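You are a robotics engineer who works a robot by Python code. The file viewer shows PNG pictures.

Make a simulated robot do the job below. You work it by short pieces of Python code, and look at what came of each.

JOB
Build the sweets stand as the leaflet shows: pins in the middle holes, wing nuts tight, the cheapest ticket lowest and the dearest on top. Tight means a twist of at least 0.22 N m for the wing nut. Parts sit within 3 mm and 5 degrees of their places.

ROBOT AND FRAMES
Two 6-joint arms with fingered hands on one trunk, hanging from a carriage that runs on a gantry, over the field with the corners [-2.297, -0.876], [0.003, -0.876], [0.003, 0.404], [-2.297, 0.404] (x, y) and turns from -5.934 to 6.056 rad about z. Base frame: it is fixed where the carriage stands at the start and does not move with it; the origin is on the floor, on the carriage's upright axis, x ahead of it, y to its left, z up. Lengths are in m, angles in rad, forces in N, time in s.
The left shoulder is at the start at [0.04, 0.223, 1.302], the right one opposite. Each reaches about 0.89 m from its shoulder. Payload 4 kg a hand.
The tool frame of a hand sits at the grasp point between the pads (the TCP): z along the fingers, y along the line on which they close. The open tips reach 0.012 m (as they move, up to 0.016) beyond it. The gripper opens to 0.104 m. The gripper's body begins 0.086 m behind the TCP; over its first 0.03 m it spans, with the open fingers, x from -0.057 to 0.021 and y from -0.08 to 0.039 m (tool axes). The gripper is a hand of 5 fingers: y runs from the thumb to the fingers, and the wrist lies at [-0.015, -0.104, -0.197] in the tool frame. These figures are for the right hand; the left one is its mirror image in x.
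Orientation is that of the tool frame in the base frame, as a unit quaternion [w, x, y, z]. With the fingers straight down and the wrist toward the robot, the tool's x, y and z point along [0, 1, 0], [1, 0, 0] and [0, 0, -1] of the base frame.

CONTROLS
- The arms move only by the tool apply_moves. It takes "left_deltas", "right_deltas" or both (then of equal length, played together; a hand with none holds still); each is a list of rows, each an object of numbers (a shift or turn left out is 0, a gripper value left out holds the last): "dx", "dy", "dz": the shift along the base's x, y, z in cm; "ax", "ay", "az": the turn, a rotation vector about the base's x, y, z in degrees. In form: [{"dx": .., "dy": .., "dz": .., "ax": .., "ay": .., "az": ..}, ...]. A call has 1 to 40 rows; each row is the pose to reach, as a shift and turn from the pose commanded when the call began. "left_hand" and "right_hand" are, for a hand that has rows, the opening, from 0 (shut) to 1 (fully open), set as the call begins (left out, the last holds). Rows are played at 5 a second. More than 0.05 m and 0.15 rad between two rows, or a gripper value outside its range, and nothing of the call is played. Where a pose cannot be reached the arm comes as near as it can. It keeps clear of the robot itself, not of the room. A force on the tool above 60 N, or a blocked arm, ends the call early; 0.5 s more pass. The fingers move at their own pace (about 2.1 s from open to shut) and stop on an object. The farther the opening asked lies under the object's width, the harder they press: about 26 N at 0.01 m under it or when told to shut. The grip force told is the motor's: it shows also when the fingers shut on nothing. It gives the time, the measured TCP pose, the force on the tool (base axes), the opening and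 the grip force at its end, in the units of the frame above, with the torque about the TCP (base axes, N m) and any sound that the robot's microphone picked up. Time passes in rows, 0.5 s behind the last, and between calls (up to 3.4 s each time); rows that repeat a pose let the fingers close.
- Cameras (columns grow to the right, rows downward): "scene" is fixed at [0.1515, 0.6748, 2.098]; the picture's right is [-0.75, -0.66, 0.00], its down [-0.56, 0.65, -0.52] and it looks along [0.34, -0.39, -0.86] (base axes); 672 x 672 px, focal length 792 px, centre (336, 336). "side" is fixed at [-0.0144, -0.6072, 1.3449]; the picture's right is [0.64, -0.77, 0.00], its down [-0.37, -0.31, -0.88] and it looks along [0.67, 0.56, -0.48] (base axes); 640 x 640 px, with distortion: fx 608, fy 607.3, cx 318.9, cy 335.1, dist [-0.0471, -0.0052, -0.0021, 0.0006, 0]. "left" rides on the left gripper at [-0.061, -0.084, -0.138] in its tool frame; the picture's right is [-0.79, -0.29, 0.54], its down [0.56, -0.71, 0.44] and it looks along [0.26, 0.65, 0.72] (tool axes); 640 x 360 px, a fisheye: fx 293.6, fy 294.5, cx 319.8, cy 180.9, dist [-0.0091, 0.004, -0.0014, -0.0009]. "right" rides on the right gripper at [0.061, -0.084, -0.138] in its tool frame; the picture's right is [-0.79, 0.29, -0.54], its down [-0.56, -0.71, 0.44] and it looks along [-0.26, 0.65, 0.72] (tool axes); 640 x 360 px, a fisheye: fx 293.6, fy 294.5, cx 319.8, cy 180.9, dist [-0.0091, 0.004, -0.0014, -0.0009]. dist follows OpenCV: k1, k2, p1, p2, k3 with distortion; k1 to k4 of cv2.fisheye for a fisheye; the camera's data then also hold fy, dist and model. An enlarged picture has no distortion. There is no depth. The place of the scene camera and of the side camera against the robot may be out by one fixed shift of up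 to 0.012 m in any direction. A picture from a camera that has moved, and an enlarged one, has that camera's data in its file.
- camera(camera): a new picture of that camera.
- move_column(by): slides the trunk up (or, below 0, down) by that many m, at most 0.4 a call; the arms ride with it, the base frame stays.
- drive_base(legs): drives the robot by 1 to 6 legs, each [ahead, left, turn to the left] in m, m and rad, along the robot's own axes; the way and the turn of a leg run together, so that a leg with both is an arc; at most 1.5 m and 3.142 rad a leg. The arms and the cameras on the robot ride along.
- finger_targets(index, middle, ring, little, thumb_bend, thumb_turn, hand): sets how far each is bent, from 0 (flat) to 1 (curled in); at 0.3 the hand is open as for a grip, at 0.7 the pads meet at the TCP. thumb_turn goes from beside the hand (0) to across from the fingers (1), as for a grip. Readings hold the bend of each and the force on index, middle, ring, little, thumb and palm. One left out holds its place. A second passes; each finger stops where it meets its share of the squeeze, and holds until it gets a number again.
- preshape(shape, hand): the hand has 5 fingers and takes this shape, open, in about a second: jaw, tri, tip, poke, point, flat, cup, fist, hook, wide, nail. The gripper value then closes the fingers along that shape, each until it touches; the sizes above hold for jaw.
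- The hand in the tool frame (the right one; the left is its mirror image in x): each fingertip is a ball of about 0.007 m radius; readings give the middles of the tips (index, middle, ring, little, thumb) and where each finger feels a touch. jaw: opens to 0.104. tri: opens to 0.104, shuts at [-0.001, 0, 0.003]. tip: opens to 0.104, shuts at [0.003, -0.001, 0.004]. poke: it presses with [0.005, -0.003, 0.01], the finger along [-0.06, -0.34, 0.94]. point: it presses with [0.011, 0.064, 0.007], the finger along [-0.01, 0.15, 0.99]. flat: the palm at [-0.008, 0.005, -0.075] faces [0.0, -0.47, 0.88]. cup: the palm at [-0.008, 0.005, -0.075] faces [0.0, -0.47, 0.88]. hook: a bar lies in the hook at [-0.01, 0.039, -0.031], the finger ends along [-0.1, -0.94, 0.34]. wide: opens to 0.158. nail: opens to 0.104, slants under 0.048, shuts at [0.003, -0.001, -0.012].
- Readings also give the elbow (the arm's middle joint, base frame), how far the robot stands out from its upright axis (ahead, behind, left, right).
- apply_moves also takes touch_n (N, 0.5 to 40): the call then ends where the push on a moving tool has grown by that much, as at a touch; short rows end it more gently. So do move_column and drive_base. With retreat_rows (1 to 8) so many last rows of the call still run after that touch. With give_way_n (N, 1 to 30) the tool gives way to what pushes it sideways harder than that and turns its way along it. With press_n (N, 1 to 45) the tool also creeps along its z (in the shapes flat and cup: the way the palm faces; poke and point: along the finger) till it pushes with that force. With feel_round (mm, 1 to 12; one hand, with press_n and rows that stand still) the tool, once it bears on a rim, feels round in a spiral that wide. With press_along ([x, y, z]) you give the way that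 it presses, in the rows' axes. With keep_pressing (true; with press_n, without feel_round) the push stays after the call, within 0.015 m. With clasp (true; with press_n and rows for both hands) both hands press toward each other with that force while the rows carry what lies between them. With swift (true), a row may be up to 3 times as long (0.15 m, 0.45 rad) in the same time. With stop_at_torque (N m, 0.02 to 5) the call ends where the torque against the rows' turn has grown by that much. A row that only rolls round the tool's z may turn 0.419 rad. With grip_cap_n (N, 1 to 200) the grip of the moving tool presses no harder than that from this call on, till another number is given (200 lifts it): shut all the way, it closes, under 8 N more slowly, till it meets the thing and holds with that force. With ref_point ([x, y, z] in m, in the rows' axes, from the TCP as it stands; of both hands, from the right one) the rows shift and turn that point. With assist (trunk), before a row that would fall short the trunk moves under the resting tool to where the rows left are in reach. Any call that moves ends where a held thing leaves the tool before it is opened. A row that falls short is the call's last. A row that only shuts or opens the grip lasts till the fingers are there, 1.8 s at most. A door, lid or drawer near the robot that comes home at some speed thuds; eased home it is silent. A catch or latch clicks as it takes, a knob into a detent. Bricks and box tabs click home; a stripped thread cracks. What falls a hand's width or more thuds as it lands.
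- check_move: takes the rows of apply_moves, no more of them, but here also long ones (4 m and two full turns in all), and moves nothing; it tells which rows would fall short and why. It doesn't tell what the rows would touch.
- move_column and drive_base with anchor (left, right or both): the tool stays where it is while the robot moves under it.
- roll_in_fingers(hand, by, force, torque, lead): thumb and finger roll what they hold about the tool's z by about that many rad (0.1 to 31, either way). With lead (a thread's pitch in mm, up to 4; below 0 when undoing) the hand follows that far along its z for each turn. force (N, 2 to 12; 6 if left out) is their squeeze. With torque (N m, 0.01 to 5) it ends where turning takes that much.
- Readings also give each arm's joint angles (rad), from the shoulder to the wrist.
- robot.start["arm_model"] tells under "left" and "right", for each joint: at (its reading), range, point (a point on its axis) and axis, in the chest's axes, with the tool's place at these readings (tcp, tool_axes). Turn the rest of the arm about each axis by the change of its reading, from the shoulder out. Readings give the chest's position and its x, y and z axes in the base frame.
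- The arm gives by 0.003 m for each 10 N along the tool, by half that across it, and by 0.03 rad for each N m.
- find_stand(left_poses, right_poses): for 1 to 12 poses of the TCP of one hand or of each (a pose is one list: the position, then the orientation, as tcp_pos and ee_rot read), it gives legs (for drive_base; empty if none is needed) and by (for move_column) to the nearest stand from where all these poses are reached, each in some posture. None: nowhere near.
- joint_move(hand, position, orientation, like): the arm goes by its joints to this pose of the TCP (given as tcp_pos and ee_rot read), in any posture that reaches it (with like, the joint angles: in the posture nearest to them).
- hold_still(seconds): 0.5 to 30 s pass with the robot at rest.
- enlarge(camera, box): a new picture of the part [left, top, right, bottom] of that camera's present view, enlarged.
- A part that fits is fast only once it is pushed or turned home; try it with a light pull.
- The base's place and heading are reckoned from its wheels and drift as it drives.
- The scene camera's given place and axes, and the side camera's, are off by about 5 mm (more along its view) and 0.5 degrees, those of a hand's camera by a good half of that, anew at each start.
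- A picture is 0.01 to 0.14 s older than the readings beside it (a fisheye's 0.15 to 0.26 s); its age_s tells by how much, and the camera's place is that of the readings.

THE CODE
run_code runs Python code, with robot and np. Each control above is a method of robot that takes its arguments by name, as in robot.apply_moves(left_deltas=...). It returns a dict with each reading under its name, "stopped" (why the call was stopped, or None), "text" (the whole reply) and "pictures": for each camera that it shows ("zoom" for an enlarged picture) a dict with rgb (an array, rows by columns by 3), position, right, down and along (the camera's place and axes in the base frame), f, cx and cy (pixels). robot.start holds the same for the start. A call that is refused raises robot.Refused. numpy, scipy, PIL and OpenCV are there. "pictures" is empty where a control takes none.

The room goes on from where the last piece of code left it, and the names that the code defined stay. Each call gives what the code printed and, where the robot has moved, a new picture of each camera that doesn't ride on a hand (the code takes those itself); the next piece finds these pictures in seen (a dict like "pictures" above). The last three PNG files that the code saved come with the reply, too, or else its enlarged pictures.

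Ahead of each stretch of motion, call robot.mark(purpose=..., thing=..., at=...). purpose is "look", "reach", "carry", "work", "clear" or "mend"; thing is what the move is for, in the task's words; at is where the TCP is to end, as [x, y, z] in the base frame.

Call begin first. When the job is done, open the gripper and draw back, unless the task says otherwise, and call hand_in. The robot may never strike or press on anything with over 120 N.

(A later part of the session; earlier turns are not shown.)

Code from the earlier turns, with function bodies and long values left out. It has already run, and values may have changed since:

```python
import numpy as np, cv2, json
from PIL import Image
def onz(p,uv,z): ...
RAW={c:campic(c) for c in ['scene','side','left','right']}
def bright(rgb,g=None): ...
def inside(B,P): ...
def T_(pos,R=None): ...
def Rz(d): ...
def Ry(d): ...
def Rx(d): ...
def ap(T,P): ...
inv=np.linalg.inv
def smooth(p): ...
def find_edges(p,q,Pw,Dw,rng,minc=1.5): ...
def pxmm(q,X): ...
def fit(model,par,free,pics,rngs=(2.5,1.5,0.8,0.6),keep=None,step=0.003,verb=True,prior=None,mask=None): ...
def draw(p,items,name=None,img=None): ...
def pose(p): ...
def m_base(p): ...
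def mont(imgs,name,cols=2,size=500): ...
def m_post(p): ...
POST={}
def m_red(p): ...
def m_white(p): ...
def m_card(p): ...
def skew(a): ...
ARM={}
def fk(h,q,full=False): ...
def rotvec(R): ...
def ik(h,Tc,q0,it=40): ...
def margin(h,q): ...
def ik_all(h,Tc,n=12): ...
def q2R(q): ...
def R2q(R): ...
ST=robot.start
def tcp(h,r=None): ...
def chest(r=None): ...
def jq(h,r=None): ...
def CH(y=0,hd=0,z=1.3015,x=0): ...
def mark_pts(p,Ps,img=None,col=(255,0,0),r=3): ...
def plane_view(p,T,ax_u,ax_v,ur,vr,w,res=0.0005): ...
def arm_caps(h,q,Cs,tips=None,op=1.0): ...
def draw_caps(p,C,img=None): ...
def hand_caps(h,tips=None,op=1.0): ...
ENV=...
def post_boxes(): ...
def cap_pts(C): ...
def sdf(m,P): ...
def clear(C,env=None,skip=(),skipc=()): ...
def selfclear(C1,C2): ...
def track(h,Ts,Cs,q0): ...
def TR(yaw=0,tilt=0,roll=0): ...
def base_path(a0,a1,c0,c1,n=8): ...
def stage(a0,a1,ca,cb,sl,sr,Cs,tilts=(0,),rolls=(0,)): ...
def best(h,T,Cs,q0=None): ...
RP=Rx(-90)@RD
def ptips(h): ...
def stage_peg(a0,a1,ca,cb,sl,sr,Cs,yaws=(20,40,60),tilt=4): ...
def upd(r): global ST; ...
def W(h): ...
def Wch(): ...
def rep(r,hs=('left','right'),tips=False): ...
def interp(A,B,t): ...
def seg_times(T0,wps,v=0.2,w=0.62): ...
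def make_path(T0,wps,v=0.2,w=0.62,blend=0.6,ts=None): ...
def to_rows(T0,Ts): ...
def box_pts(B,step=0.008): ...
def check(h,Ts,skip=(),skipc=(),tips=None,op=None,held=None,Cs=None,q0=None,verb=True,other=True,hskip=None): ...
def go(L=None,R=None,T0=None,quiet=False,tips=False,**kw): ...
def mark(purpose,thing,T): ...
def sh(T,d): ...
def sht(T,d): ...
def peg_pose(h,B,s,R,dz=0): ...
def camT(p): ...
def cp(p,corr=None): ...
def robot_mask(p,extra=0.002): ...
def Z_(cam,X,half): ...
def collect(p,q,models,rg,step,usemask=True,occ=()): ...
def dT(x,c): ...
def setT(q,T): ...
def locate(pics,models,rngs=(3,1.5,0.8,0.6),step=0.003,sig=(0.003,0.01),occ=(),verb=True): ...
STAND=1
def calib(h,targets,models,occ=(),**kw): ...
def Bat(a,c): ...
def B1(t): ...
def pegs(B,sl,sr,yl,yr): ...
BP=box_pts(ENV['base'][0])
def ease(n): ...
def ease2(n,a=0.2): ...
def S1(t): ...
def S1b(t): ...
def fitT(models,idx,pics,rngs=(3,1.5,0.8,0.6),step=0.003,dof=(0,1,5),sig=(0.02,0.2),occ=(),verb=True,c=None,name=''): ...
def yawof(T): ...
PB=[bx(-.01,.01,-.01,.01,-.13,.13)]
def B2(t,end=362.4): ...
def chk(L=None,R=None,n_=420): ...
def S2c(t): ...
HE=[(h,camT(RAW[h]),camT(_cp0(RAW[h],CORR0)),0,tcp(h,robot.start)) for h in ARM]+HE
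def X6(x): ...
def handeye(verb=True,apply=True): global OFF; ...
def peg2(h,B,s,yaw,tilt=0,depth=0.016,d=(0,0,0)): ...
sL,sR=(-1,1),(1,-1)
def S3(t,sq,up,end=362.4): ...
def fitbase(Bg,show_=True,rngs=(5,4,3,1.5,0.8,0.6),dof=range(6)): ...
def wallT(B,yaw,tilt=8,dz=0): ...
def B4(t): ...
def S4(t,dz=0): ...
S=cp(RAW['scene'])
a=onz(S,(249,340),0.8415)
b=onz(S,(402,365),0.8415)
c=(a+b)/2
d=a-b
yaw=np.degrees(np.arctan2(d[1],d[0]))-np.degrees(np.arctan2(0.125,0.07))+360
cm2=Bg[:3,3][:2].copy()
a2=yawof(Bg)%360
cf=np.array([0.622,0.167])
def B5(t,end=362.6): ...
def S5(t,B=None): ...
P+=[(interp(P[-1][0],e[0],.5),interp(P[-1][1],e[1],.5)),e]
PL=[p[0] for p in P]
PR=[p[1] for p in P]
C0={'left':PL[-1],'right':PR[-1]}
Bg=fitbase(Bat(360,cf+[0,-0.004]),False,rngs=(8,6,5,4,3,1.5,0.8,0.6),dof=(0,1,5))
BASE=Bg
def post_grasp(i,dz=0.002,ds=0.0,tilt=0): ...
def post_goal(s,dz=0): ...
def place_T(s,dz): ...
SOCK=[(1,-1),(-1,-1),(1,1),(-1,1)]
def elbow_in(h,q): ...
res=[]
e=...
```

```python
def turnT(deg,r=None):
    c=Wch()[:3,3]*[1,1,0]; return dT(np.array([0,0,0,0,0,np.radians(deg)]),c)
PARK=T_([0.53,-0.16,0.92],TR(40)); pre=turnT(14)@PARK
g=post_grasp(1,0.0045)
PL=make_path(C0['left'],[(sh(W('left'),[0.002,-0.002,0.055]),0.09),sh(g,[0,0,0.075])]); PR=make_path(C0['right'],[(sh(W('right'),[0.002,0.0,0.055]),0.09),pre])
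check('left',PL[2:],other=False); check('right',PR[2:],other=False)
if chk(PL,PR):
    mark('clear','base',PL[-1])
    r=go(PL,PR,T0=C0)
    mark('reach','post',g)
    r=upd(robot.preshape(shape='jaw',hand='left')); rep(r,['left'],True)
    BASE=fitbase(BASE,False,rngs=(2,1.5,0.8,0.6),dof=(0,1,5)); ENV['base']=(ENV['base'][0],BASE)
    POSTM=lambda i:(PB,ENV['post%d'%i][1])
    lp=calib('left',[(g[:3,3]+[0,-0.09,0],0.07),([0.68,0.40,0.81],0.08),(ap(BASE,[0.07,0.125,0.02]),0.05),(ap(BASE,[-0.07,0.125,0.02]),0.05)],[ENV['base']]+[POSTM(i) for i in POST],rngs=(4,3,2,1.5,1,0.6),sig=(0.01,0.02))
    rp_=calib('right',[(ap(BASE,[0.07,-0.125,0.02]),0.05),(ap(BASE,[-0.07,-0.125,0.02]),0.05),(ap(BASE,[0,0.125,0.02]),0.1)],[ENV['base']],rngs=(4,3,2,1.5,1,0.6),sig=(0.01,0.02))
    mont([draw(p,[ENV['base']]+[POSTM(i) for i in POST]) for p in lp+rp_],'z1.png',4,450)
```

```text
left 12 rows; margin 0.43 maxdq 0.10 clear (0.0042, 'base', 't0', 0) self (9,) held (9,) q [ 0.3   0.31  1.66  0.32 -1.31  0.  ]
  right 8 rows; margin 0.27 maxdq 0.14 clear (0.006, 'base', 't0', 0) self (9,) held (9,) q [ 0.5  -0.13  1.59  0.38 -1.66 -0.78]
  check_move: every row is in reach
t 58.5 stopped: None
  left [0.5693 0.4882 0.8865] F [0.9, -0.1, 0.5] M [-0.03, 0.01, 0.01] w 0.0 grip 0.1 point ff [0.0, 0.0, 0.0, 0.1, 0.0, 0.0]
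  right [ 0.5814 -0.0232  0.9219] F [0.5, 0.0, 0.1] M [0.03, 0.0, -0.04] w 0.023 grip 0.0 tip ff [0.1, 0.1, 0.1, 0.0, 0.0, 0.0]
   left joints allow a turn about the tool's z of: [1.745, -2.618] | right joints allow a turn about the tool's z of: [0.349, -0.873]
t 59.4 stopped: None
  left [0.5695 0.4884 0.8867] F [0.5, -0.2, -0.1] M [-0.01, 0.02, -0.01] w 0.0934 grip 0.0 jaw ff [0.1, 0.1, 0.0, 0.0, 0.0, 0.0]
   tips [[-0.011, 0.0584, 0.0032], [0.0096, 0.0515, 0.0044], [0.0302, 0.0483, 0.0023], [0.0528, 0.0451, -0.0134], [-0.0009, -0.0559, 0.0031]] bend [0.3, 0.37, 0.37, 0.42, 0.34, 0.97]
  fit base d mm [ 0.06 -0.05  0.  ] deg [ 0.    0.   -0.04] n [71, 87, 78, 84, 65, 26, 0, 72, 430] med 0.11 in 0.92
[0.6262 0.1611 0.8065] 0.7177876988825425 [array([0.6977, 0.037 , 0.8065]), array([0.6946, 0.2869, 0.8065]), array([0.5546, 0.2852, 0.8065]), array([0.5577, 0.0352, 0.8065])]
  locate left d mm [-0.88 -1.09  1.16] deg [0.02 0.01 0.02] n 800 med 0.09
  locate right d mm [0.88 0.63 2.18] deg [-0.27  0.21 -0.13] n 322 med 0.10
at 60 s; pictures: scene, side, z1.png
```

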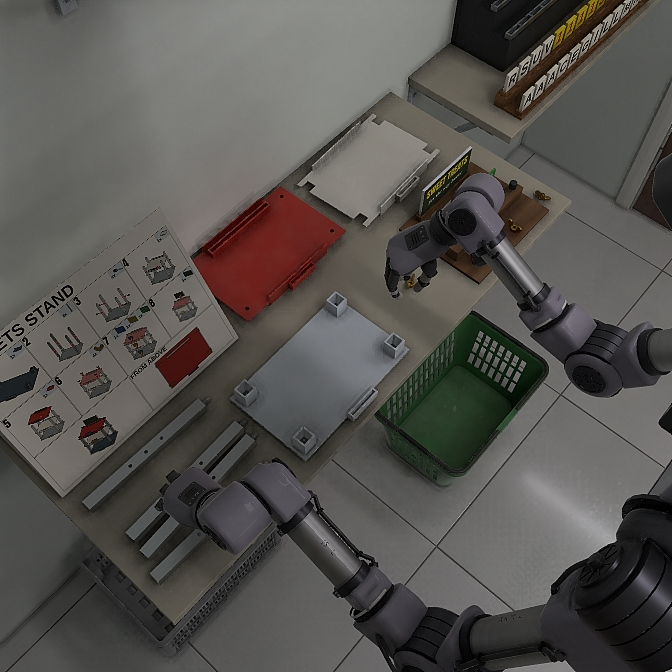

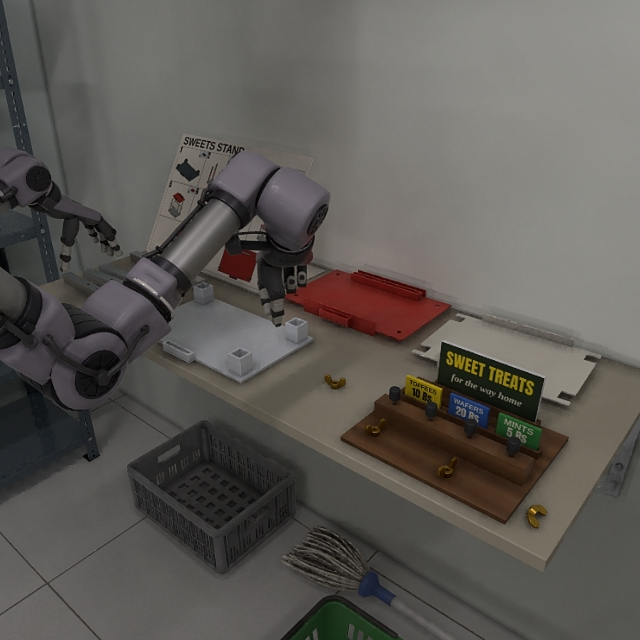

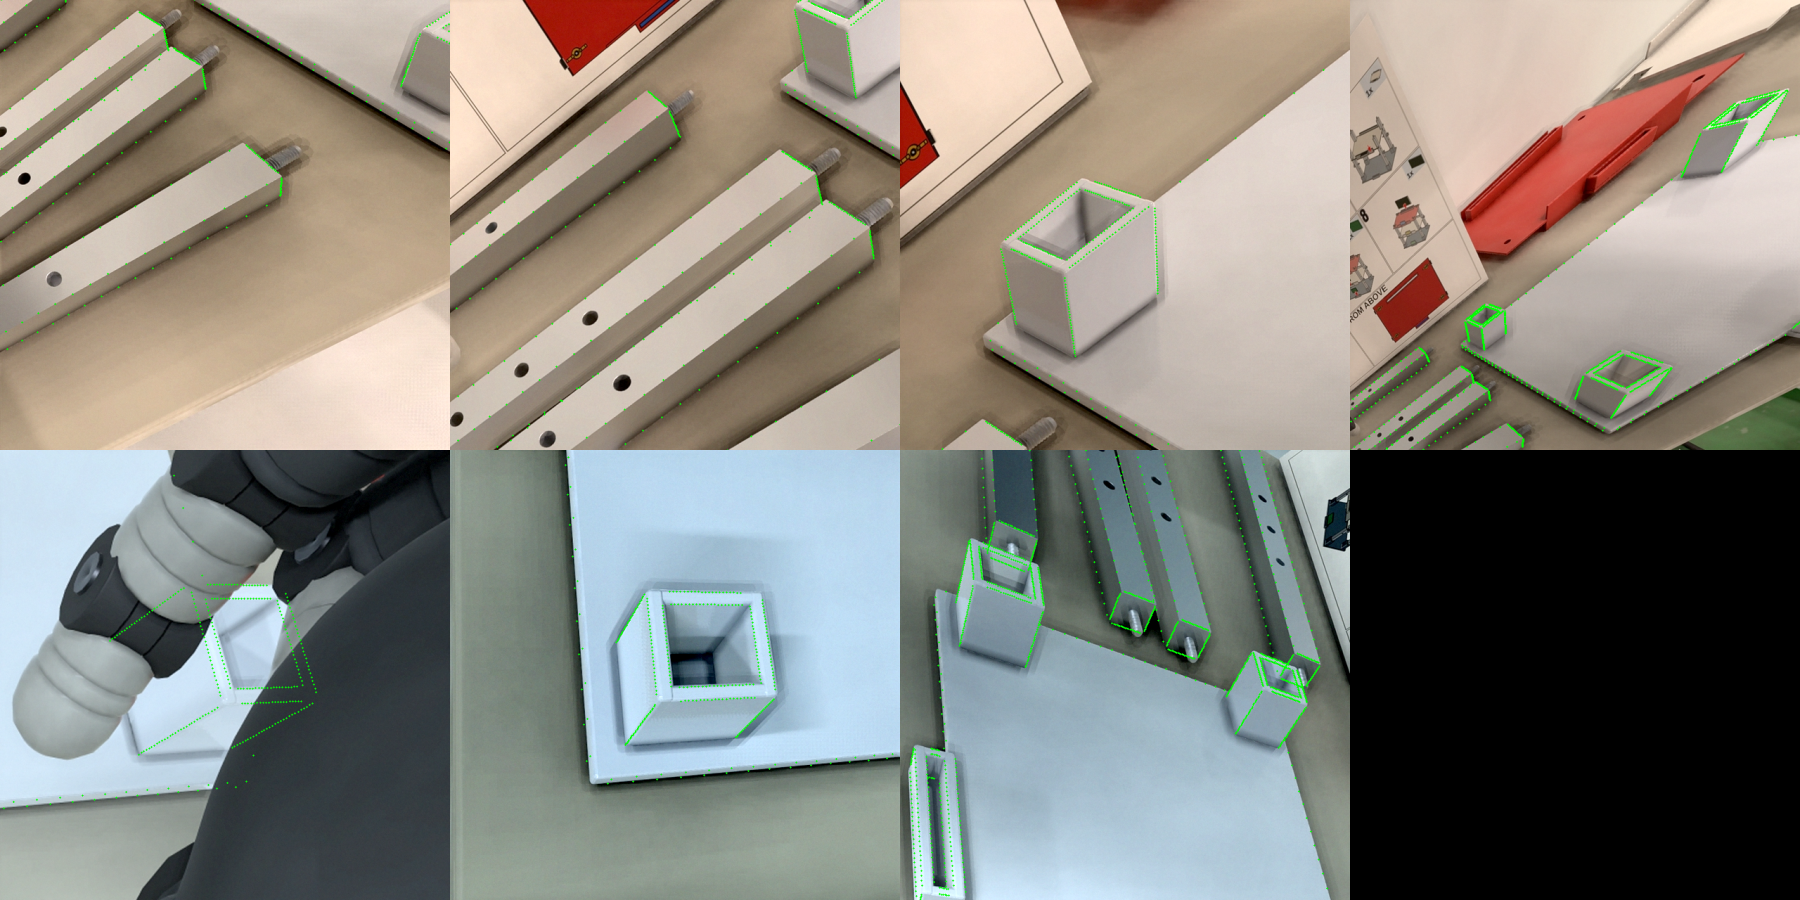

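```python
handeye(verb=False)
g=post_grasp(1,0.0045)
PL=make_path(W('left'),[(g,0.05)],blend=0.4); check('left',PL[-4:],op=0.34)
mark('reach','post',g)
r=go(PL,None,left_hand=0.34,tips=True)
print(ap(inv(ENV['post1'][1]),ap(W('left'),ST['left_fingertips'])))
if r['stopped'] is None and abs(r['left_force'][2])<3:
    r=upd(robot.apply_moves(left_deltas=[{}],left_hand=0.0)); rep(r,['left'],True)
    G1=inv(W('left'))@ENV['post1'][1]
    Image.fromarray(bright(Z_('left',g[:3,3]+[0,-0.02,0],0.06)['rgb'])).save('z1.png')
```

```text
mounts L [ 0.8 -0.2 -3.1] [-0.04 -0.13 -0.13] R [ 1.3  1.5 -2.2] [-0.21  0.03 -0.16]
  stand 0 off at centre [ 2.1  2.  -1. ] [ 0.09 -0.03 -0.13]
  stand 1 off at centre [ 2.6  1.9 -1. ] [ 0.09 -0.03 -0.1 ]
  left 4 rows; margin 0.66 maxdq 0.16 clear (0.0004, 'post2', 'f1', 3) self (0.3328, 'upper', 'upper', 0) held (9,) q [ 0.26  0.26  1.48  0.29 -1.1  -0.06]
t 62.0 stopped: None
  left [0.5745 0.4844 0.8201] F [-1.8, -0.3, 11.3] M [0.09, -0.41, -0.04] w 0.0355 grip 0.0 jaw ff [0.0, 11.1, 0.0, 0.0, 0.0, 0.0]
   tips [[-0.0083, 0.0248, 0.0044], [0.0102, 0.0228, 0.0023], [0.0277, 0.0254, 0.0002], [0.0492, 0.0262, -0.0121], [0.0002, -0.0259, 0.0033]] bend [0.56, 0.6, 0.57, 0.56, 0.56, 1.0]
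   left_touch: [-, [0.0103, 0.0363, 0.0014], -, -, -] | left joints allow a turn about the tool's z of: [1.396, -2.269]
[[ 0.0274  0.0068  0.0094]
 [ 0.0254  0.009  -0.009 ]
 [ 0.028   0.0113 -0.0265]
 [ 0.0287  0.0238 -0.0479]
 [-0.0233  0.0073  0.0009]]
at 62 s; pictures: scene, side
```

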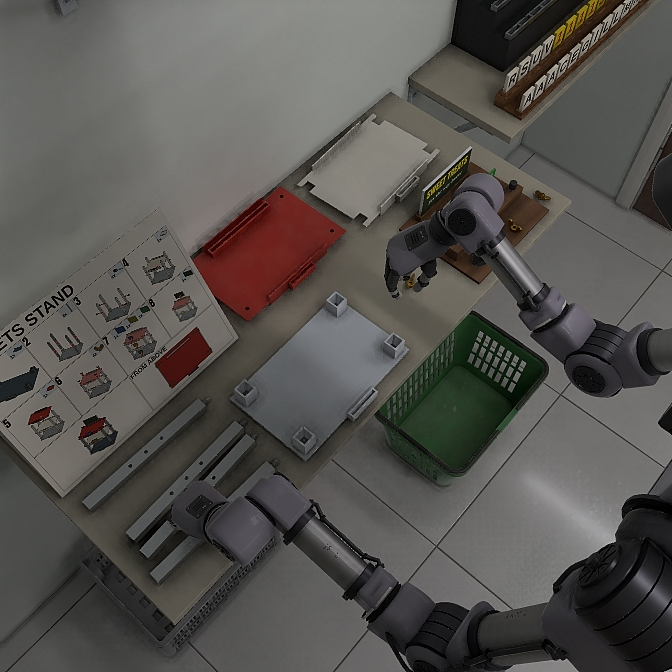

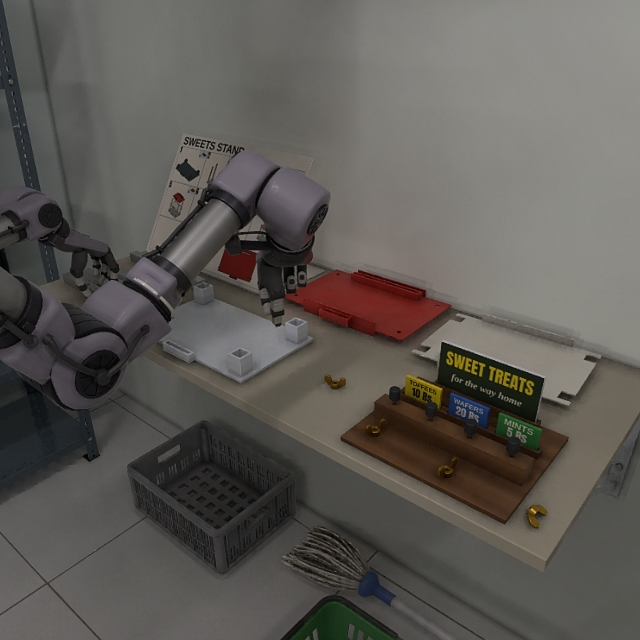

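```python
g2=sh(g,[-0.001,0,0])
PL=[sh(g,[0,0,0.005]),sh(g,[-0.001,0,0.009]),sh(g2,[0,0,0.008]),sh(g2,[0,0,0.004]),g2]
mark('mend','post',g2)
r=go(PL,None,T0={'left':g},left_hand=0.27,tips=True)
print(ap(inv(ENV['post1'][1]),ap(W('left'),ST['left_fingertips'])))
if r['stopped'] is None and abs(r['left_force'][2])<3:
    r=upd(robot.apply_moves(left_deltas=[{}],left_hand=0.0)); rep(r,['left'],True)
    G1=inv(W('left'))@ENV['post1'][1]
    Image.fromarray(bright(Z_('left',g[:3,3]+[0,-0.02,0],0.06)['rgb'])).save('z1.png')
```

```text
t 63.5 stopped: None
  left [0.5727 0.4851 0.819 ] F [-2.7, -0.7, 5.6] M [0.06, -0.23, 0.01] w 0.0272 grip 0.0 jaw ff [0.0, 2.0, 0.1, 0.1, 0.0, 0.1]
   tips [[-0.0068, 0.0202, 0.0041], [0.0101, 0.0196, 0.0029], [0.0282, 0.0222, 0.0002], [0.0486, 0.0219, -0.0114], [-0.0002, -0.0226, 0.0024]] bend [0.59, 0.62, 0.59, 0.59, 0.59, 1.0]
   left_touch: [-, [0.0102, 0.0373, -0.0011], -, -, -] | left joints allow a turn about the tool's z of: [1.396, -2.269]
[[ 0.021   0.0059  0.0073]
 [ 0.0204  0.0071 -0.0096]
 [ 0.023   0.0099 -0.0277]
 [ 0.0227  0.0216 -0.048 ]
 [-0.0218  0.0072  0.0006]]
at 64 s; pictures: scene, side
```

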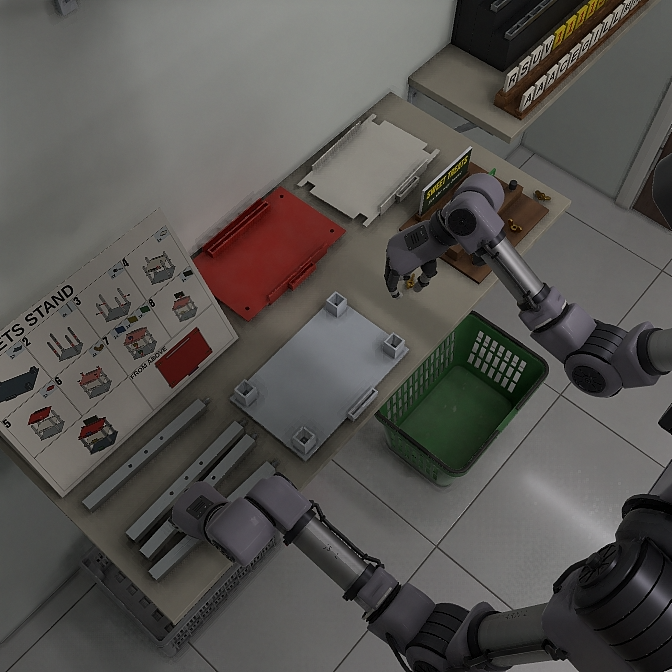

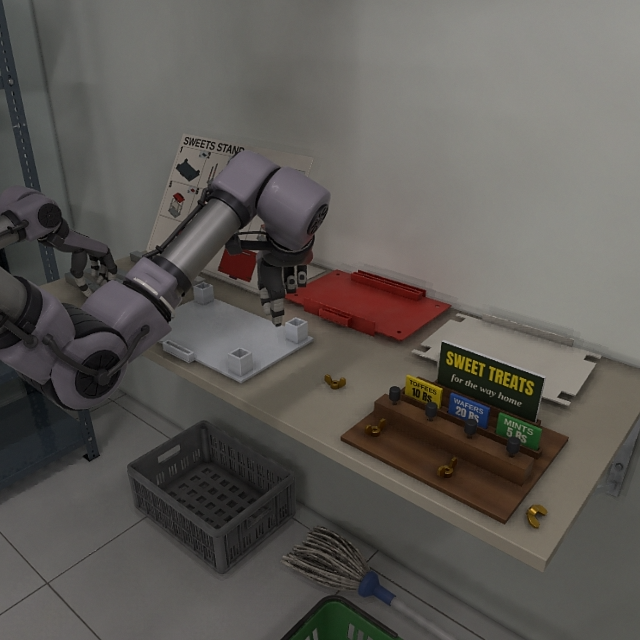

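```python
X=g[:3,3]+[0.01,0,0.01]
zs=[Z_('left',X+[0,-0.01,0],0.05),Z_('side',X,0.06),Z_('right',X,0.07),Z_('scene',[0.62,0.47,0.81],0.17)]
mont([draw(z,[POSTM(i) for i in POST]) for z in zs],'z1.png',2,640)
```

```text
at 64 s; pictures: z1.png
```

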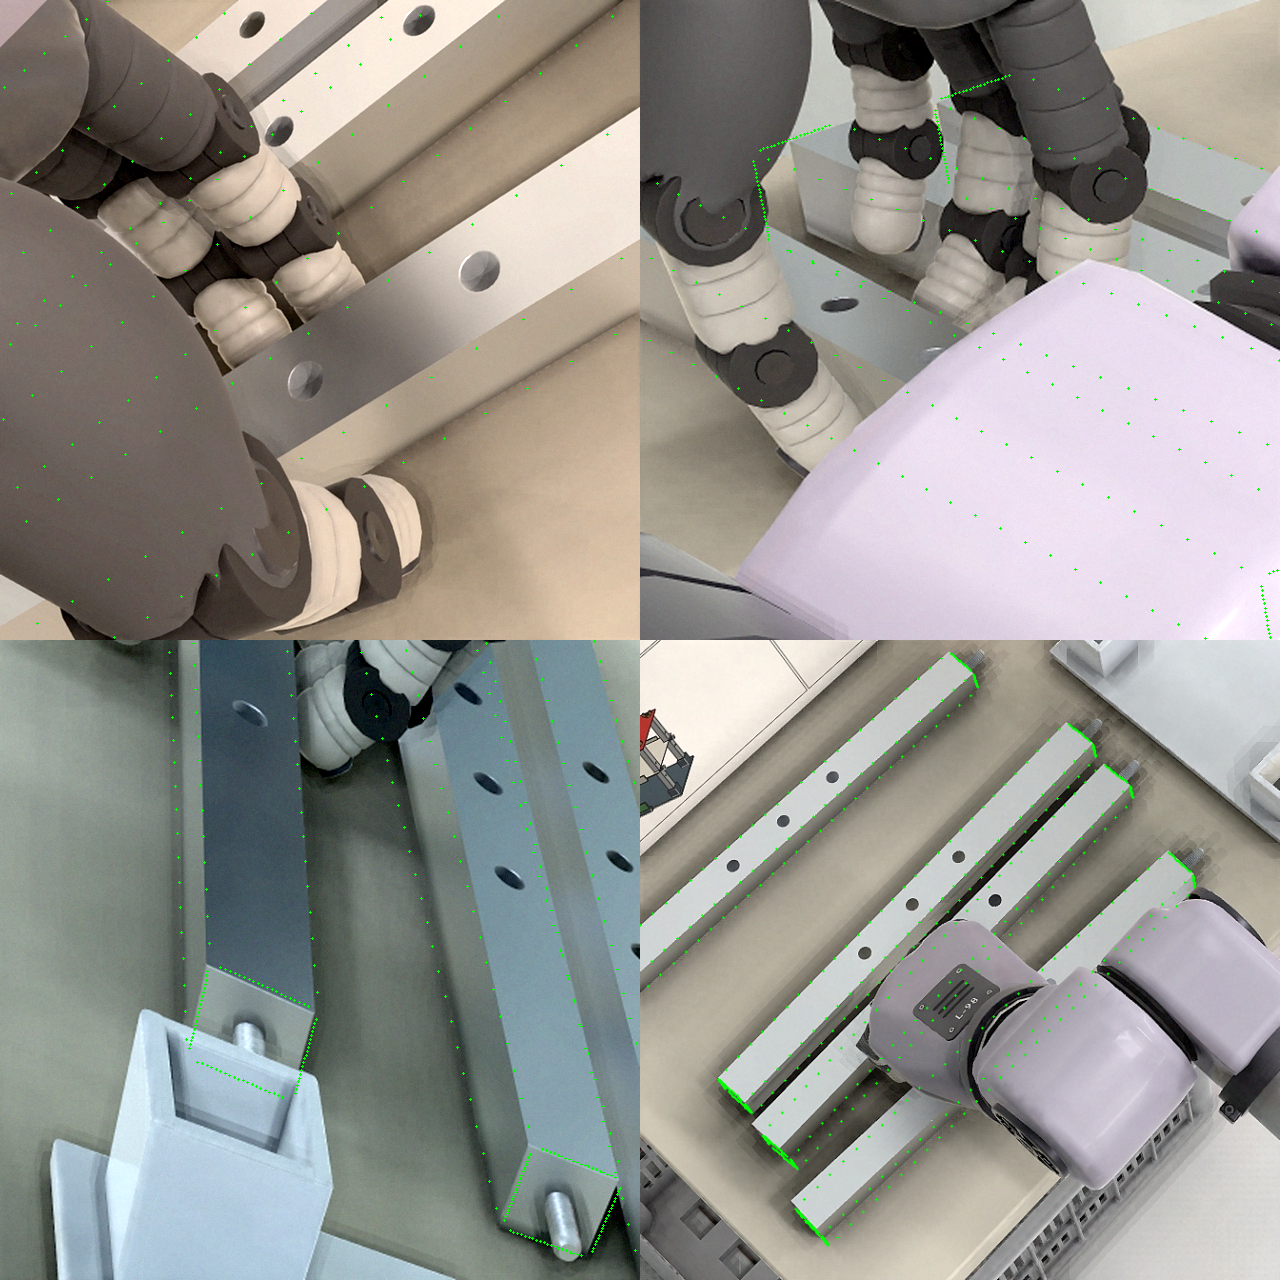

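```python
g3=sh(g2,[-0.009,0,0])
PL=[sh(g2,[-0.002,0,0.003]),sh(g2,[-0.006,0,0.003]),sh(g3,[0,0,0.001]),g3]
r=go(PL,None,T0={'left':g2},tips=True)
if r['stopped'] is None and abs(r['left_force'][2])<3:
    r=upd(robot.apply_moves(left_deltas=[{}],left_hand=0.0)); rep(r,['left'],True)
    T=T_(ap(W('left'),[0,0,0])*[1,0,0]+[0,0.4856,0.8092],ENV['post1'][1][:3,:3])
    zs=[Z_('left',T[:3,3]+[0,-0.08,0],0.07),Z_('scene',[0.6,0.47,0.81],0.17)]
    T=fitT([(PB,T)],[0],zs,rngs=(4,3,2,1,0.6),occ=[POSTM(2),ENV['base']],dof=(0,1,5),name='post1'); G1=inv(W('left'))@T; print(G1)
    T2=fitT([POSTM(2)],[0],zs,rngs=(4,3,2,1,0.6),occ=[(PB,T),POSTM(3)],dof=(0,1,5),name='post2'); ENV['post2']=(post_boxes(),T2)
    mont([draw(z,[(PB,T),POSTM(2)]) for z in zs],'z1.png',2,640)
```

```text
t 65.3 stopped: None
  left [0.5625 0.4842 0.8127] F [1.5, -0.7, -0.6] M [-0.02, -0.02, -0.01] w 0.0292 grip 0.1 jaw ff [0.3, 0.2, 0.2, 0.0, 0.0, 0.1]
   tips [[-0.0068, 0.0202, 0.0041], [0.0098, 0.0223, 0.0045], [0.0282, 0.0222, 0.0002], [0.0486, 0.0219, -0.0114], [-0.0002, -0.0226, 0.0024]] bend [0.59, 0.59, 0.59, 0.59, 0.59, 1.0]
   left joints allow a turn about the tool's z of: [1.571, -2.269]
t 66.6 stopped: None
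  left [0.5622 0.4841 0.8125] F [-0.1, 0.5, -0.2] M [0.03, 0.0, -0.01] w 0.0204 grip 25.6 jaw ff [12.1, 3.2, 3.6, 0.0, 19.1, 0.1]
   tips [[-0.0077, 0.0165, 0.0028], [0.0091, 0.017, 0.0026], [0.027, 0.0157, 0.0018], [0.0457, 0.015, -0.0127], [0.0003, -0.0126, 0.0029]] bend [0.64, 0.64, 0.64, 0.65, 0.63, 1.0]
   left_touch: [[-0.0062, 0.0116, 0.0034], [0.0098, 0.0116, 0.0029], [0.027, 0.0113, -0.001], -, [-0.0006, -0.0083, 0.0022]] | left joints allow a turn about the tool's z of: [1.571, -2.269]
  fit post1 d mm [ 0.89 -0.85  0.  ] deg [0.  0.  1.4] n [38, 31] med 0.08 in 0.94
[[ 0.0263  0.0029 -0.9997  0.0007]
 [ 0.9996 -0.0037  0.0263  0.0009]
 [-0.0036 -1.     -0.003   0.0033]
 [ 0.      0.      0.      1.    ]]
  fit post2 d mm [3.76 0.08 0.  ] deg [ 0.    0.   -2.01] n [26, 65] med 0.10 in 0.97
at 67 s; pictures: scene, side, z1.png
```

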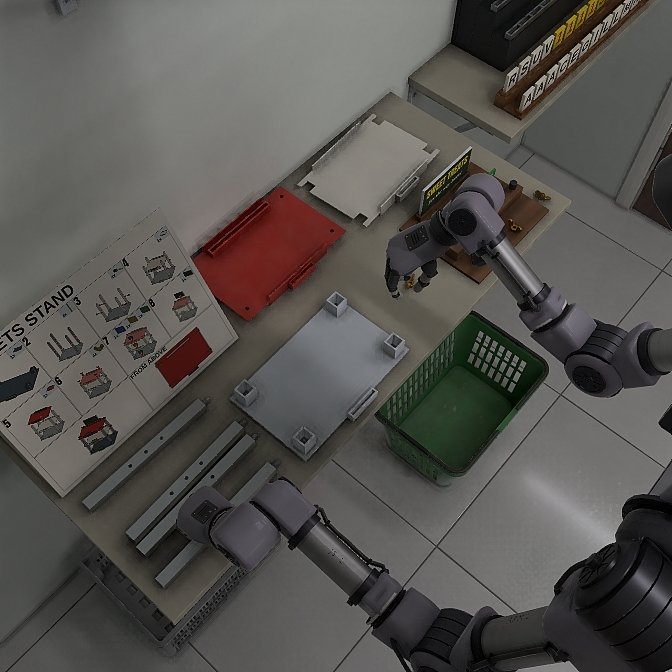

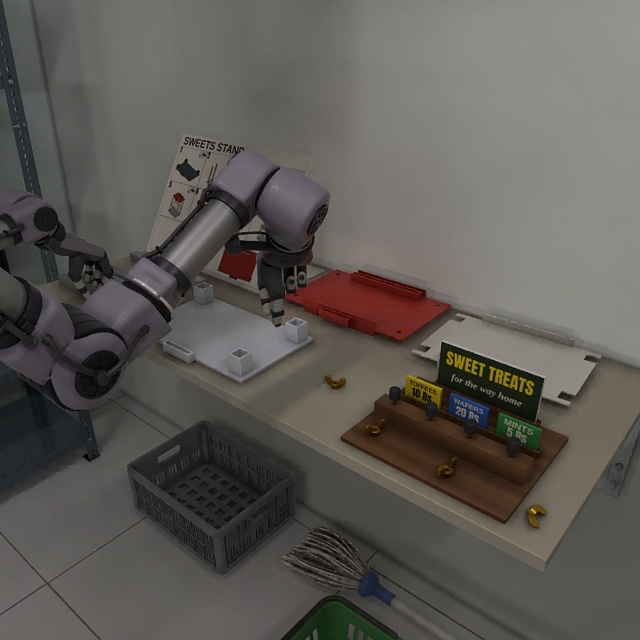

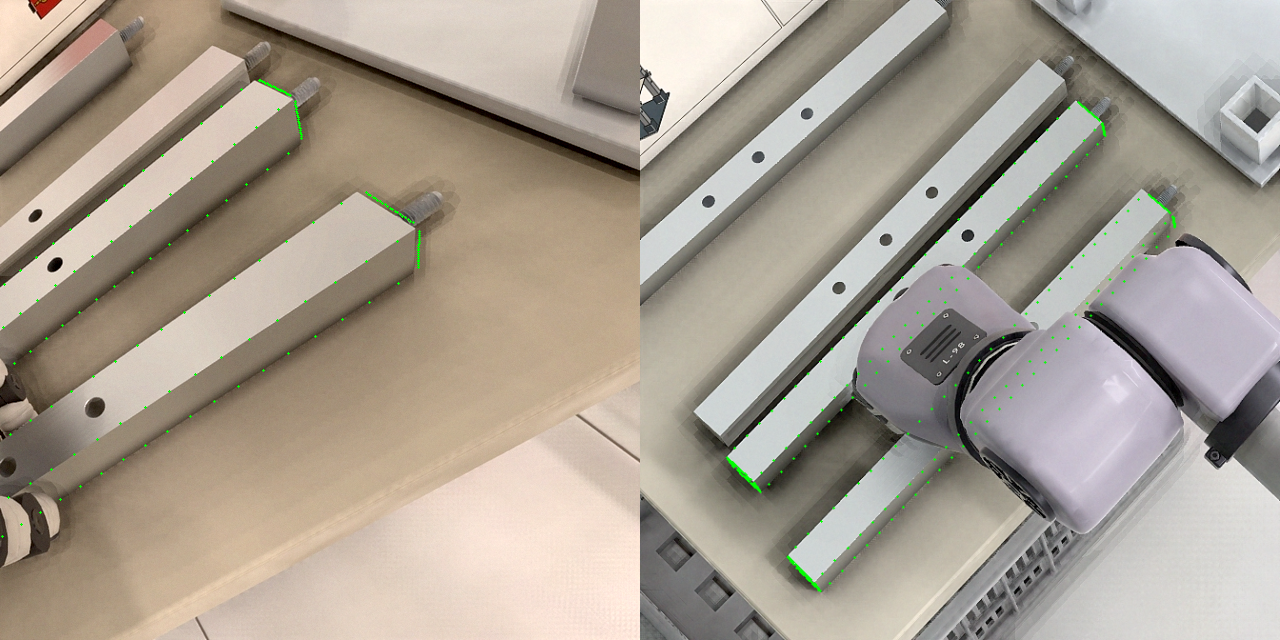

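```python
ENV.pop('post1'); GP=G1
def hover_post(s,dz,G): return post_goal(s,dz)@inv(G)
print(post_goal((1,-1))[:3,:3],(place_T((1,-1),0)@GP)[:3,:3])
```

```text
[[ 0.9999 -0.0125  0.    ]
 [ 0.0125  0.9999  0.    ]
 [ 0.      0.      1.    ]] [[ 0.9995 -0.0162  0.0262]
 [ 0.0162  0.9999  0.0033]
 [-0.0263 -0.0029  0.9997]]
at 67 s; pictures: none, as the robot has not moved
```

```python
hov=hover_post((1,-1),0.06,GP); pre=turnT(14)@hov; T0=W('left')
mid=interp(T0,pre,0.3); mid[:3,3]=T0[:3,3]+[0.02,-0.04,0.13]
PL=make_path(T0,[(sh(T0,[0,0,0.04]),0.1),mid,pre]); check('left',PL[1:],held=(post_boxes(),GP))
def drive(ahead=0,left=0,turn=0,**kw):
    global STAND
    r=upd(robot.drive_base(legs=[[ahead,left,float(np.radians(turn))]],**kw)); STAND+=1; rep(r); print('  odo',r['robot x, y, heading'],'chest',r['chest position'],'yaw %.2f'%yawof(chest())); return r
if chk(PL):
    mark('carry','post',hov)
    r=go(PL,tips=True)
    r=drive(turn=-14)
    P_=W('left')@GP; X=post_goal((1,-1))[:3,3]*[1,1,0]+[0,0,0.855]
    zs=[Z_(c,X,0.05) for c in('scene','side','right','left')]
    mont([draw(z,[ENV['base'],(PB,P_)]) for z in zs],'z1.png',2,600)
```

```text
left 17 rows; margin 0.45 maxdq 0.13 clear (0.0168, 'table', 't4', 0) self (0.1962, 't4', 'f0', 16) held (0.0139, 'table', 0) q [ 0.46  0.05  1.31  1.4  -0.7   0.28]
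  check_move: every row is in reach
t 70.6 stopped: None
  left [0.6948 0.2118 0.999 ] F [0.4, -1.1, -2.3] M [-0.01, 0.01, 0.03] w 0.0174 grip 25.7 jaw ff [13.1, 4.9, 4.0, 0.0, 22.1, 0.1]
   tips [[-0.0066, 0.0155, 0.0035], [0.0104, 0.0162, 0.0029], [0.027, 0.0152, -0.0001], [0.0457, 0.015, -0.0127], [0.0003, -0.0126, 0.0029]] bend [0.63, 0.64, 0.65, 0.65, 0.64, 1.0]
   left_touch: [[-0.0072, 0.0113, 0.0028], [0.0097, 0.0115, 0.0022], [0.0276, 0.0101, 0.0003], -, [-0.0004, -0.0088, 0.0019]] | left joints allow a turn about the tool's z of: [0.698, -1.92]
t 72.2 stopped: None
  left [0.6973 0.0419 0.9996] F [0.0, 0.6, -1.4] M [-0.01, -0.01, -0.01] w 0.0173 grip 25.8 jaw ff [12.9, 4.9, 3.7, 0.1, 21.6, 0.1]
  right [ 0.5287 -0.1593  0.9219] F [0.2, -0.3, 0.8] M [0.0, 0.01, 0.01] w 0.023 grip 0.1 tip ff [0.1, 0.0, 0.1, 0.0, 0.0, 0.1]
   left_touch: [[-0.0065, 0.0123, 0.0031], [0.0097, 0.0114, 0.0011], [0.0275, 0.0101, 0.0001], -, [0.0, -0.0073, 0.0018]]
  odo [0.0032, 0.1105, -0.245] chest [0.0001, 0.1136, 1.3026] yaw -14.09
at 72 s; pictures: scene, side, z1.png
```

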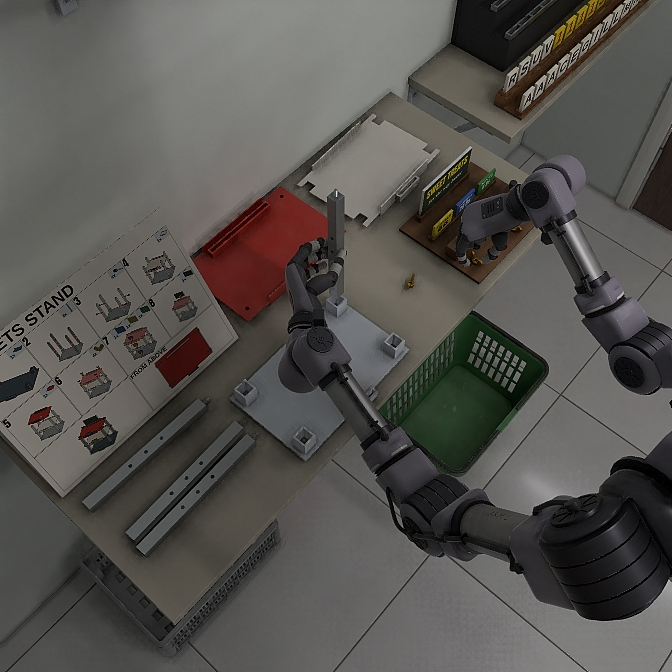

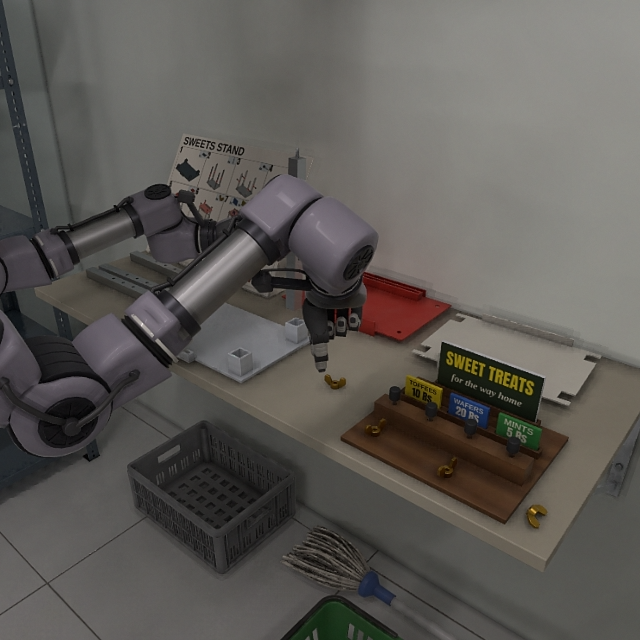

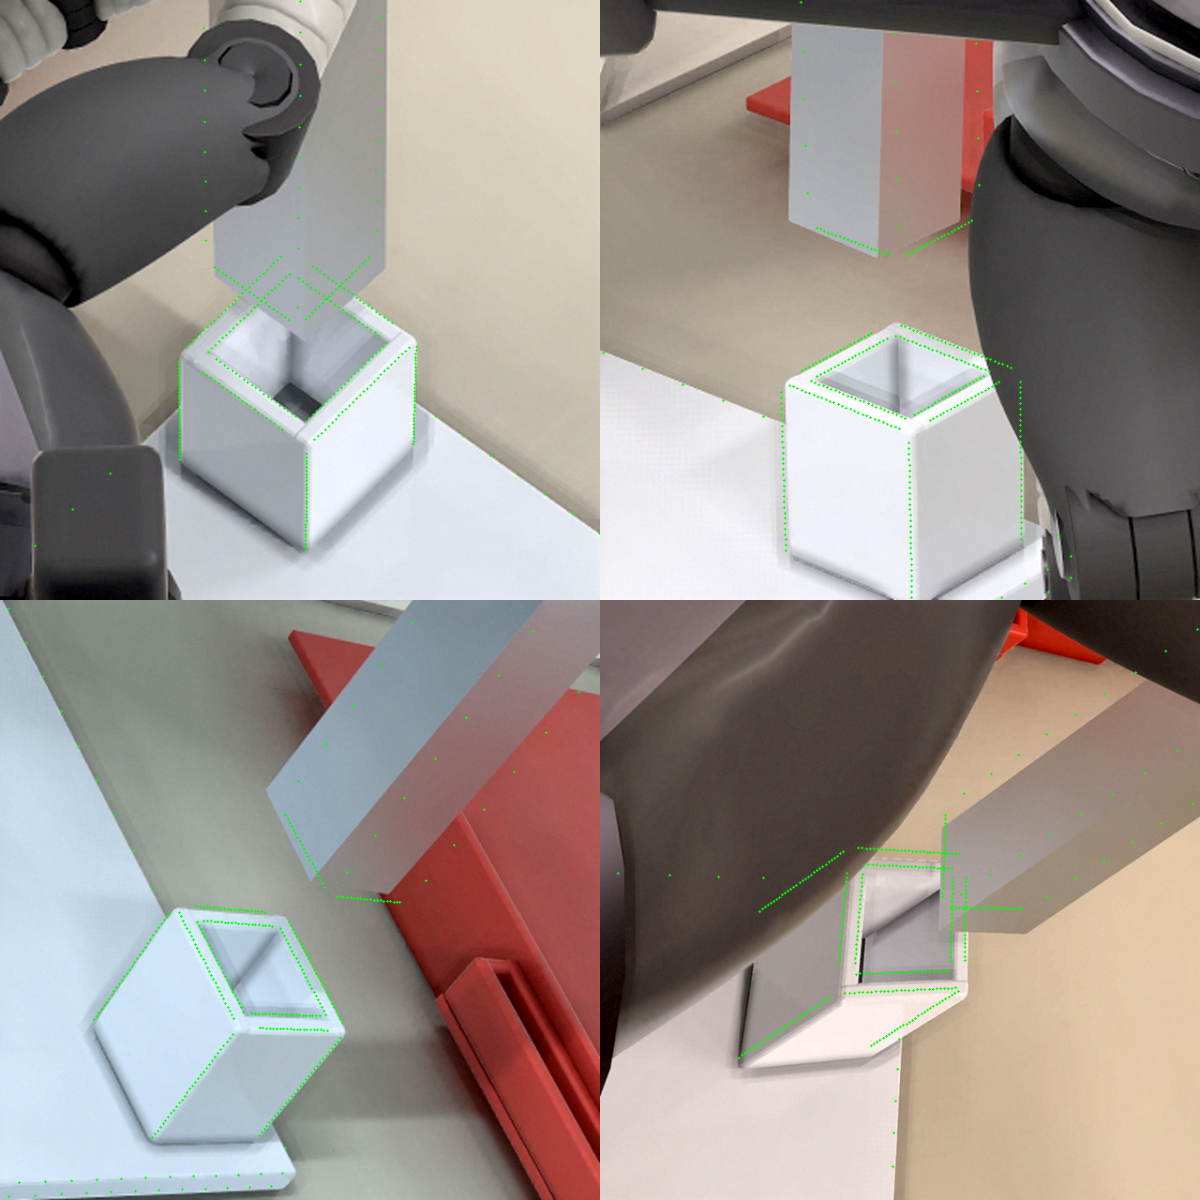

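```python
def relfit(views,refs,obj,objs_occ=(),rngs=(5,4,3,2,1,0.6),lrngs=(3,2,1,0.6),dof=range(6),sig=(0.01,0.1),name='',img='z1.png',he=True,cols=None,size=450,c=None,step=0.003,verb=True):
    """views: {cam:[(X,half),..]}; every camera is first located against refs, then obj is fitted in all"""
    pics=[]
    for cam,tg in views.items():
        ps=[Z_(cam,X,h) for X,h in tg]
        T=locate(ps,refs,rngs=lrngs if cam in ARM else (1.2,0.8,0.6),sig=(0.002,0.004) if cam in ARM else (0.0007,0.0003),occ=[obj]+list(objs_occ),verb=verb,step=step)
        if cam in ARM and he: HE.append((cam,camT(ps[0]),T,STAND,tcp(cam)))
        pics+=ps
    T=fitT([obj],[0],pics,rngs=rngs,dof=dof,sig=sig,occ=list(refs)+list(objs_occ),name=name,c=c,step=step)
    if img: mont([draw(z,list(refs)+[(obj[0],T)]) for z in pics],img,cols or (len(pics)+1)//2,size)
    global LAST; LAST=pics
    return T
def err(T,goal,pt=(0,0,0)):
    E=inv(goal)@T; print('  off at point (mm, goal axes)',np.round((ap(E,pt)-pt)*1000,2),'rot deg',np.round(np.degrees(rotvec(E[:3,:3])),2)); return E
def post_views(s,P_):
    X=post_goal(s)[:3,3]*[1,1,0]+[0,0,0.85]; top=ap(P_,[0,0,0.09]); o=ap(BASE,[-s[0]*0.07,s[1]*0.125,0.02])
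    return {'scene':[(X,0.05),(top,0.06)],'side':[(X,0.05),(top,0.06)],'right':[(X,0.05),(o,0.05),(ap(P_,[0,0,0.0]),0.12)],'left':[(X,0.05),(top,0.06)]}
s=(1,-1)
P_=relfit(post_views(s,P_),[ENV['base'],ENV['red']],(PB,P_),name='post',cols=5,size=380); E=err(P_,post_goal(s),(0,0,-0.13))
```

```text
locate scene d mm [-0.81  1.31  2.05] deg [-0.01 -0.   -0.01] n 76 med 0.06
  locate side d mm [-0.34  0.47  0.03] deg [0. 0. 0.] n 62 med 0.03
  locate right d mm [-0.5   1.16  0.87] deg [-0.04  0.06 -0.17] n 504 med 0.07
  locate left d mm [ 1.21  0.46 -0.67] deg [-0.04 -0.07  0.15] n 32 med 0.05
  fit post d mm [ 0.86 -1.03  0.99] deg [ 1.43  2.03 -1.57] n [17, 59, 12, 14, 23, 0, 45, 13, 17] med 0.09 in 0.89
  off at point (mm, goal axes) [-2.99  3.6  63.56] rot deg [ 1.3   1.94 -1.66]
at 72 s; pictures: z1.png
```

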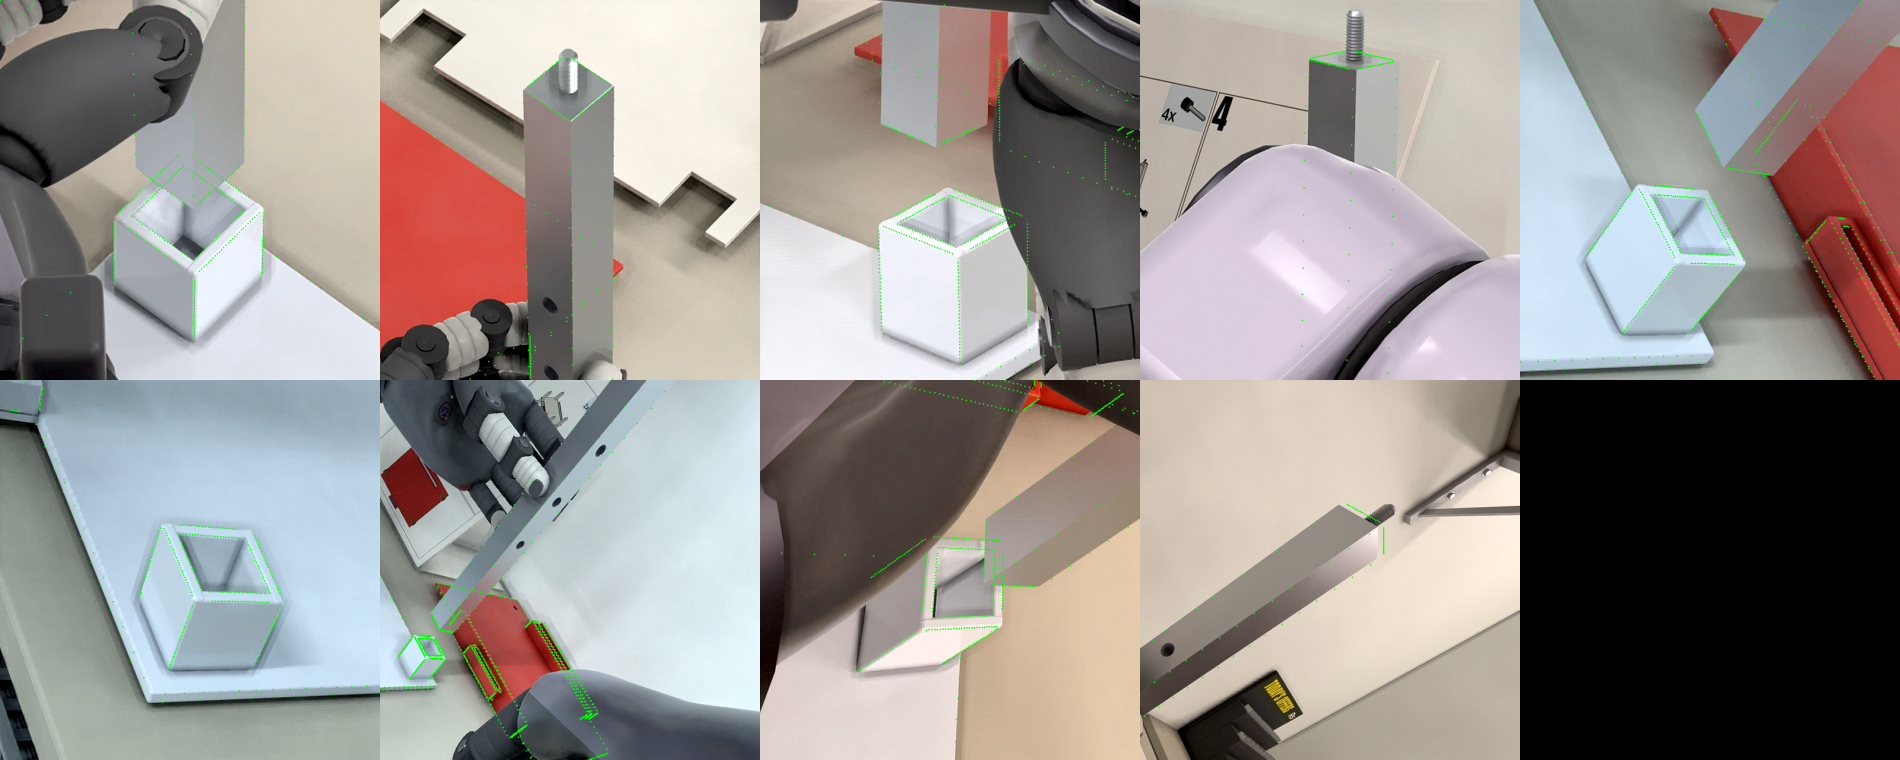

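```python
HE.pop()
import functools
def edge_samples(B,step=0.003,concave=False):
    key=(np.round(B,6).tobytes(),step,concave)
    if key in _EC: return _EC[key]
    S=[]
    for bi,b in enumerate(B):
        for ax in range(3):
            a1,a2=[a for a in range(3) if a!=ax]; L=b[1,ax]-b[0,ax]
            if L<0.0039: continue
            n=int(min(max(L/step,2),90)); m=min(0.0015,L/4)
            for s1 in (0,1):
                for s2 in (0,1):
                    for t in (m+(L-2*m)*(np.arange(n)+.5)/n)/L:
                        w=np.zeros(3);w[ax]=t;w[a1]=s1;w[a2]=s2; S.append((bi,ax,*w))
    S=np.array(S); bi=S[:,0].astype(int); ax=S[:,1].astype(int); Wt=S[:,2:]
    P=B[bi,0]*(1-Wt)+B[bi,1]*Wt; cnt=np.zeros(len(P)); I=np.eye(3)
    for s1 in (-1,1):
        for s2 in (-1,1): cnt+=inside(B,P+1e-4*(s1*I[(ax+1)%3]+s2*I[(ax+2)%3]))
    k=(cnt==1)|((cnt==3)&concave); _EC[key]=(bi[k],ax[k],Wt[k]); return _EC[key]
_EC={}
def post_views(s,P_):
    X=post_goal(s)[:3,3]*[1,1,0]+[0,0,0.845]; top=ap(P_,[0,0,0.09]); o=ap(BASE,[-s[0]*0.07,s[1]*0.125,0.02])
    return {'scene':[(X,0.045),(top,0.06)],'side':[(X,0.045),(top,0.06)],'right':[(X,0.04),(o,0.05),(ap(P_,[0,0,0.0]),0.12)]}
def correct(h,Tobj,goal): return goal@inv(Tobj)@W(h)
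tgt=correct('left',P_,post_goal(s,0.038))
PL=make_path(W('left'),[(tgt,0.04)],blend=0.4)
r=go(PL)
P_=relfit(post_views(s,post_goal(s,0.038)),[ENV['base']],(PB,post_goal(s,0.038)),rngs=(2,1.5,1,0.6),name='post',cols=4,size=450,step=0.002); E=err(P_,post_goal(s),(0,0,-0.13))
```

```text
t 73.7 stopped: None
  left [0.6945 0.0412 0.9746] F [0.8, 0.9, -2.0] M [0.02, -0.01, 0.02] w 0.0171 grip 26.2 jaw ff [12.8, 5.0, 3.7, 0.0, 21.8, 0.0]
   left_touch: [[-0.0067, 0.0123, 0.0034], [0.0105, 0.0108, 0.0021], [0.0276, 0.0102, 0.0001], -, [0.0, -0.0077, 0.0017]] | left joints allow a turn about the tool's z of: [0.0, -1.92]
  locate scene d mm [-0.04  0.21  0.22] deg [-0.  0.  0.] n 87 med 0.09
  locate side d mm [-0.31  0.61 -0.02] deg [ 0. -0.  0.] n 76 med 0.05
  locate right d mm [-0.45  0.47  0.62] deg [-0.02  0.09 -0.13] n 558 med 0.06
  fit post d mm [-0.06 -0.69 -0.28] deg [0.26 0.33 0.6 ] n [41, 150, 47, 0, 59, 0, 127] med 0.04 in 0.98
  off at point (mm, goal axes) [-0.82 -0.09 37.73] rot deg [0.27 0.33 0.6 ]
at 74 s; pictures: scene, side, z1.png
```

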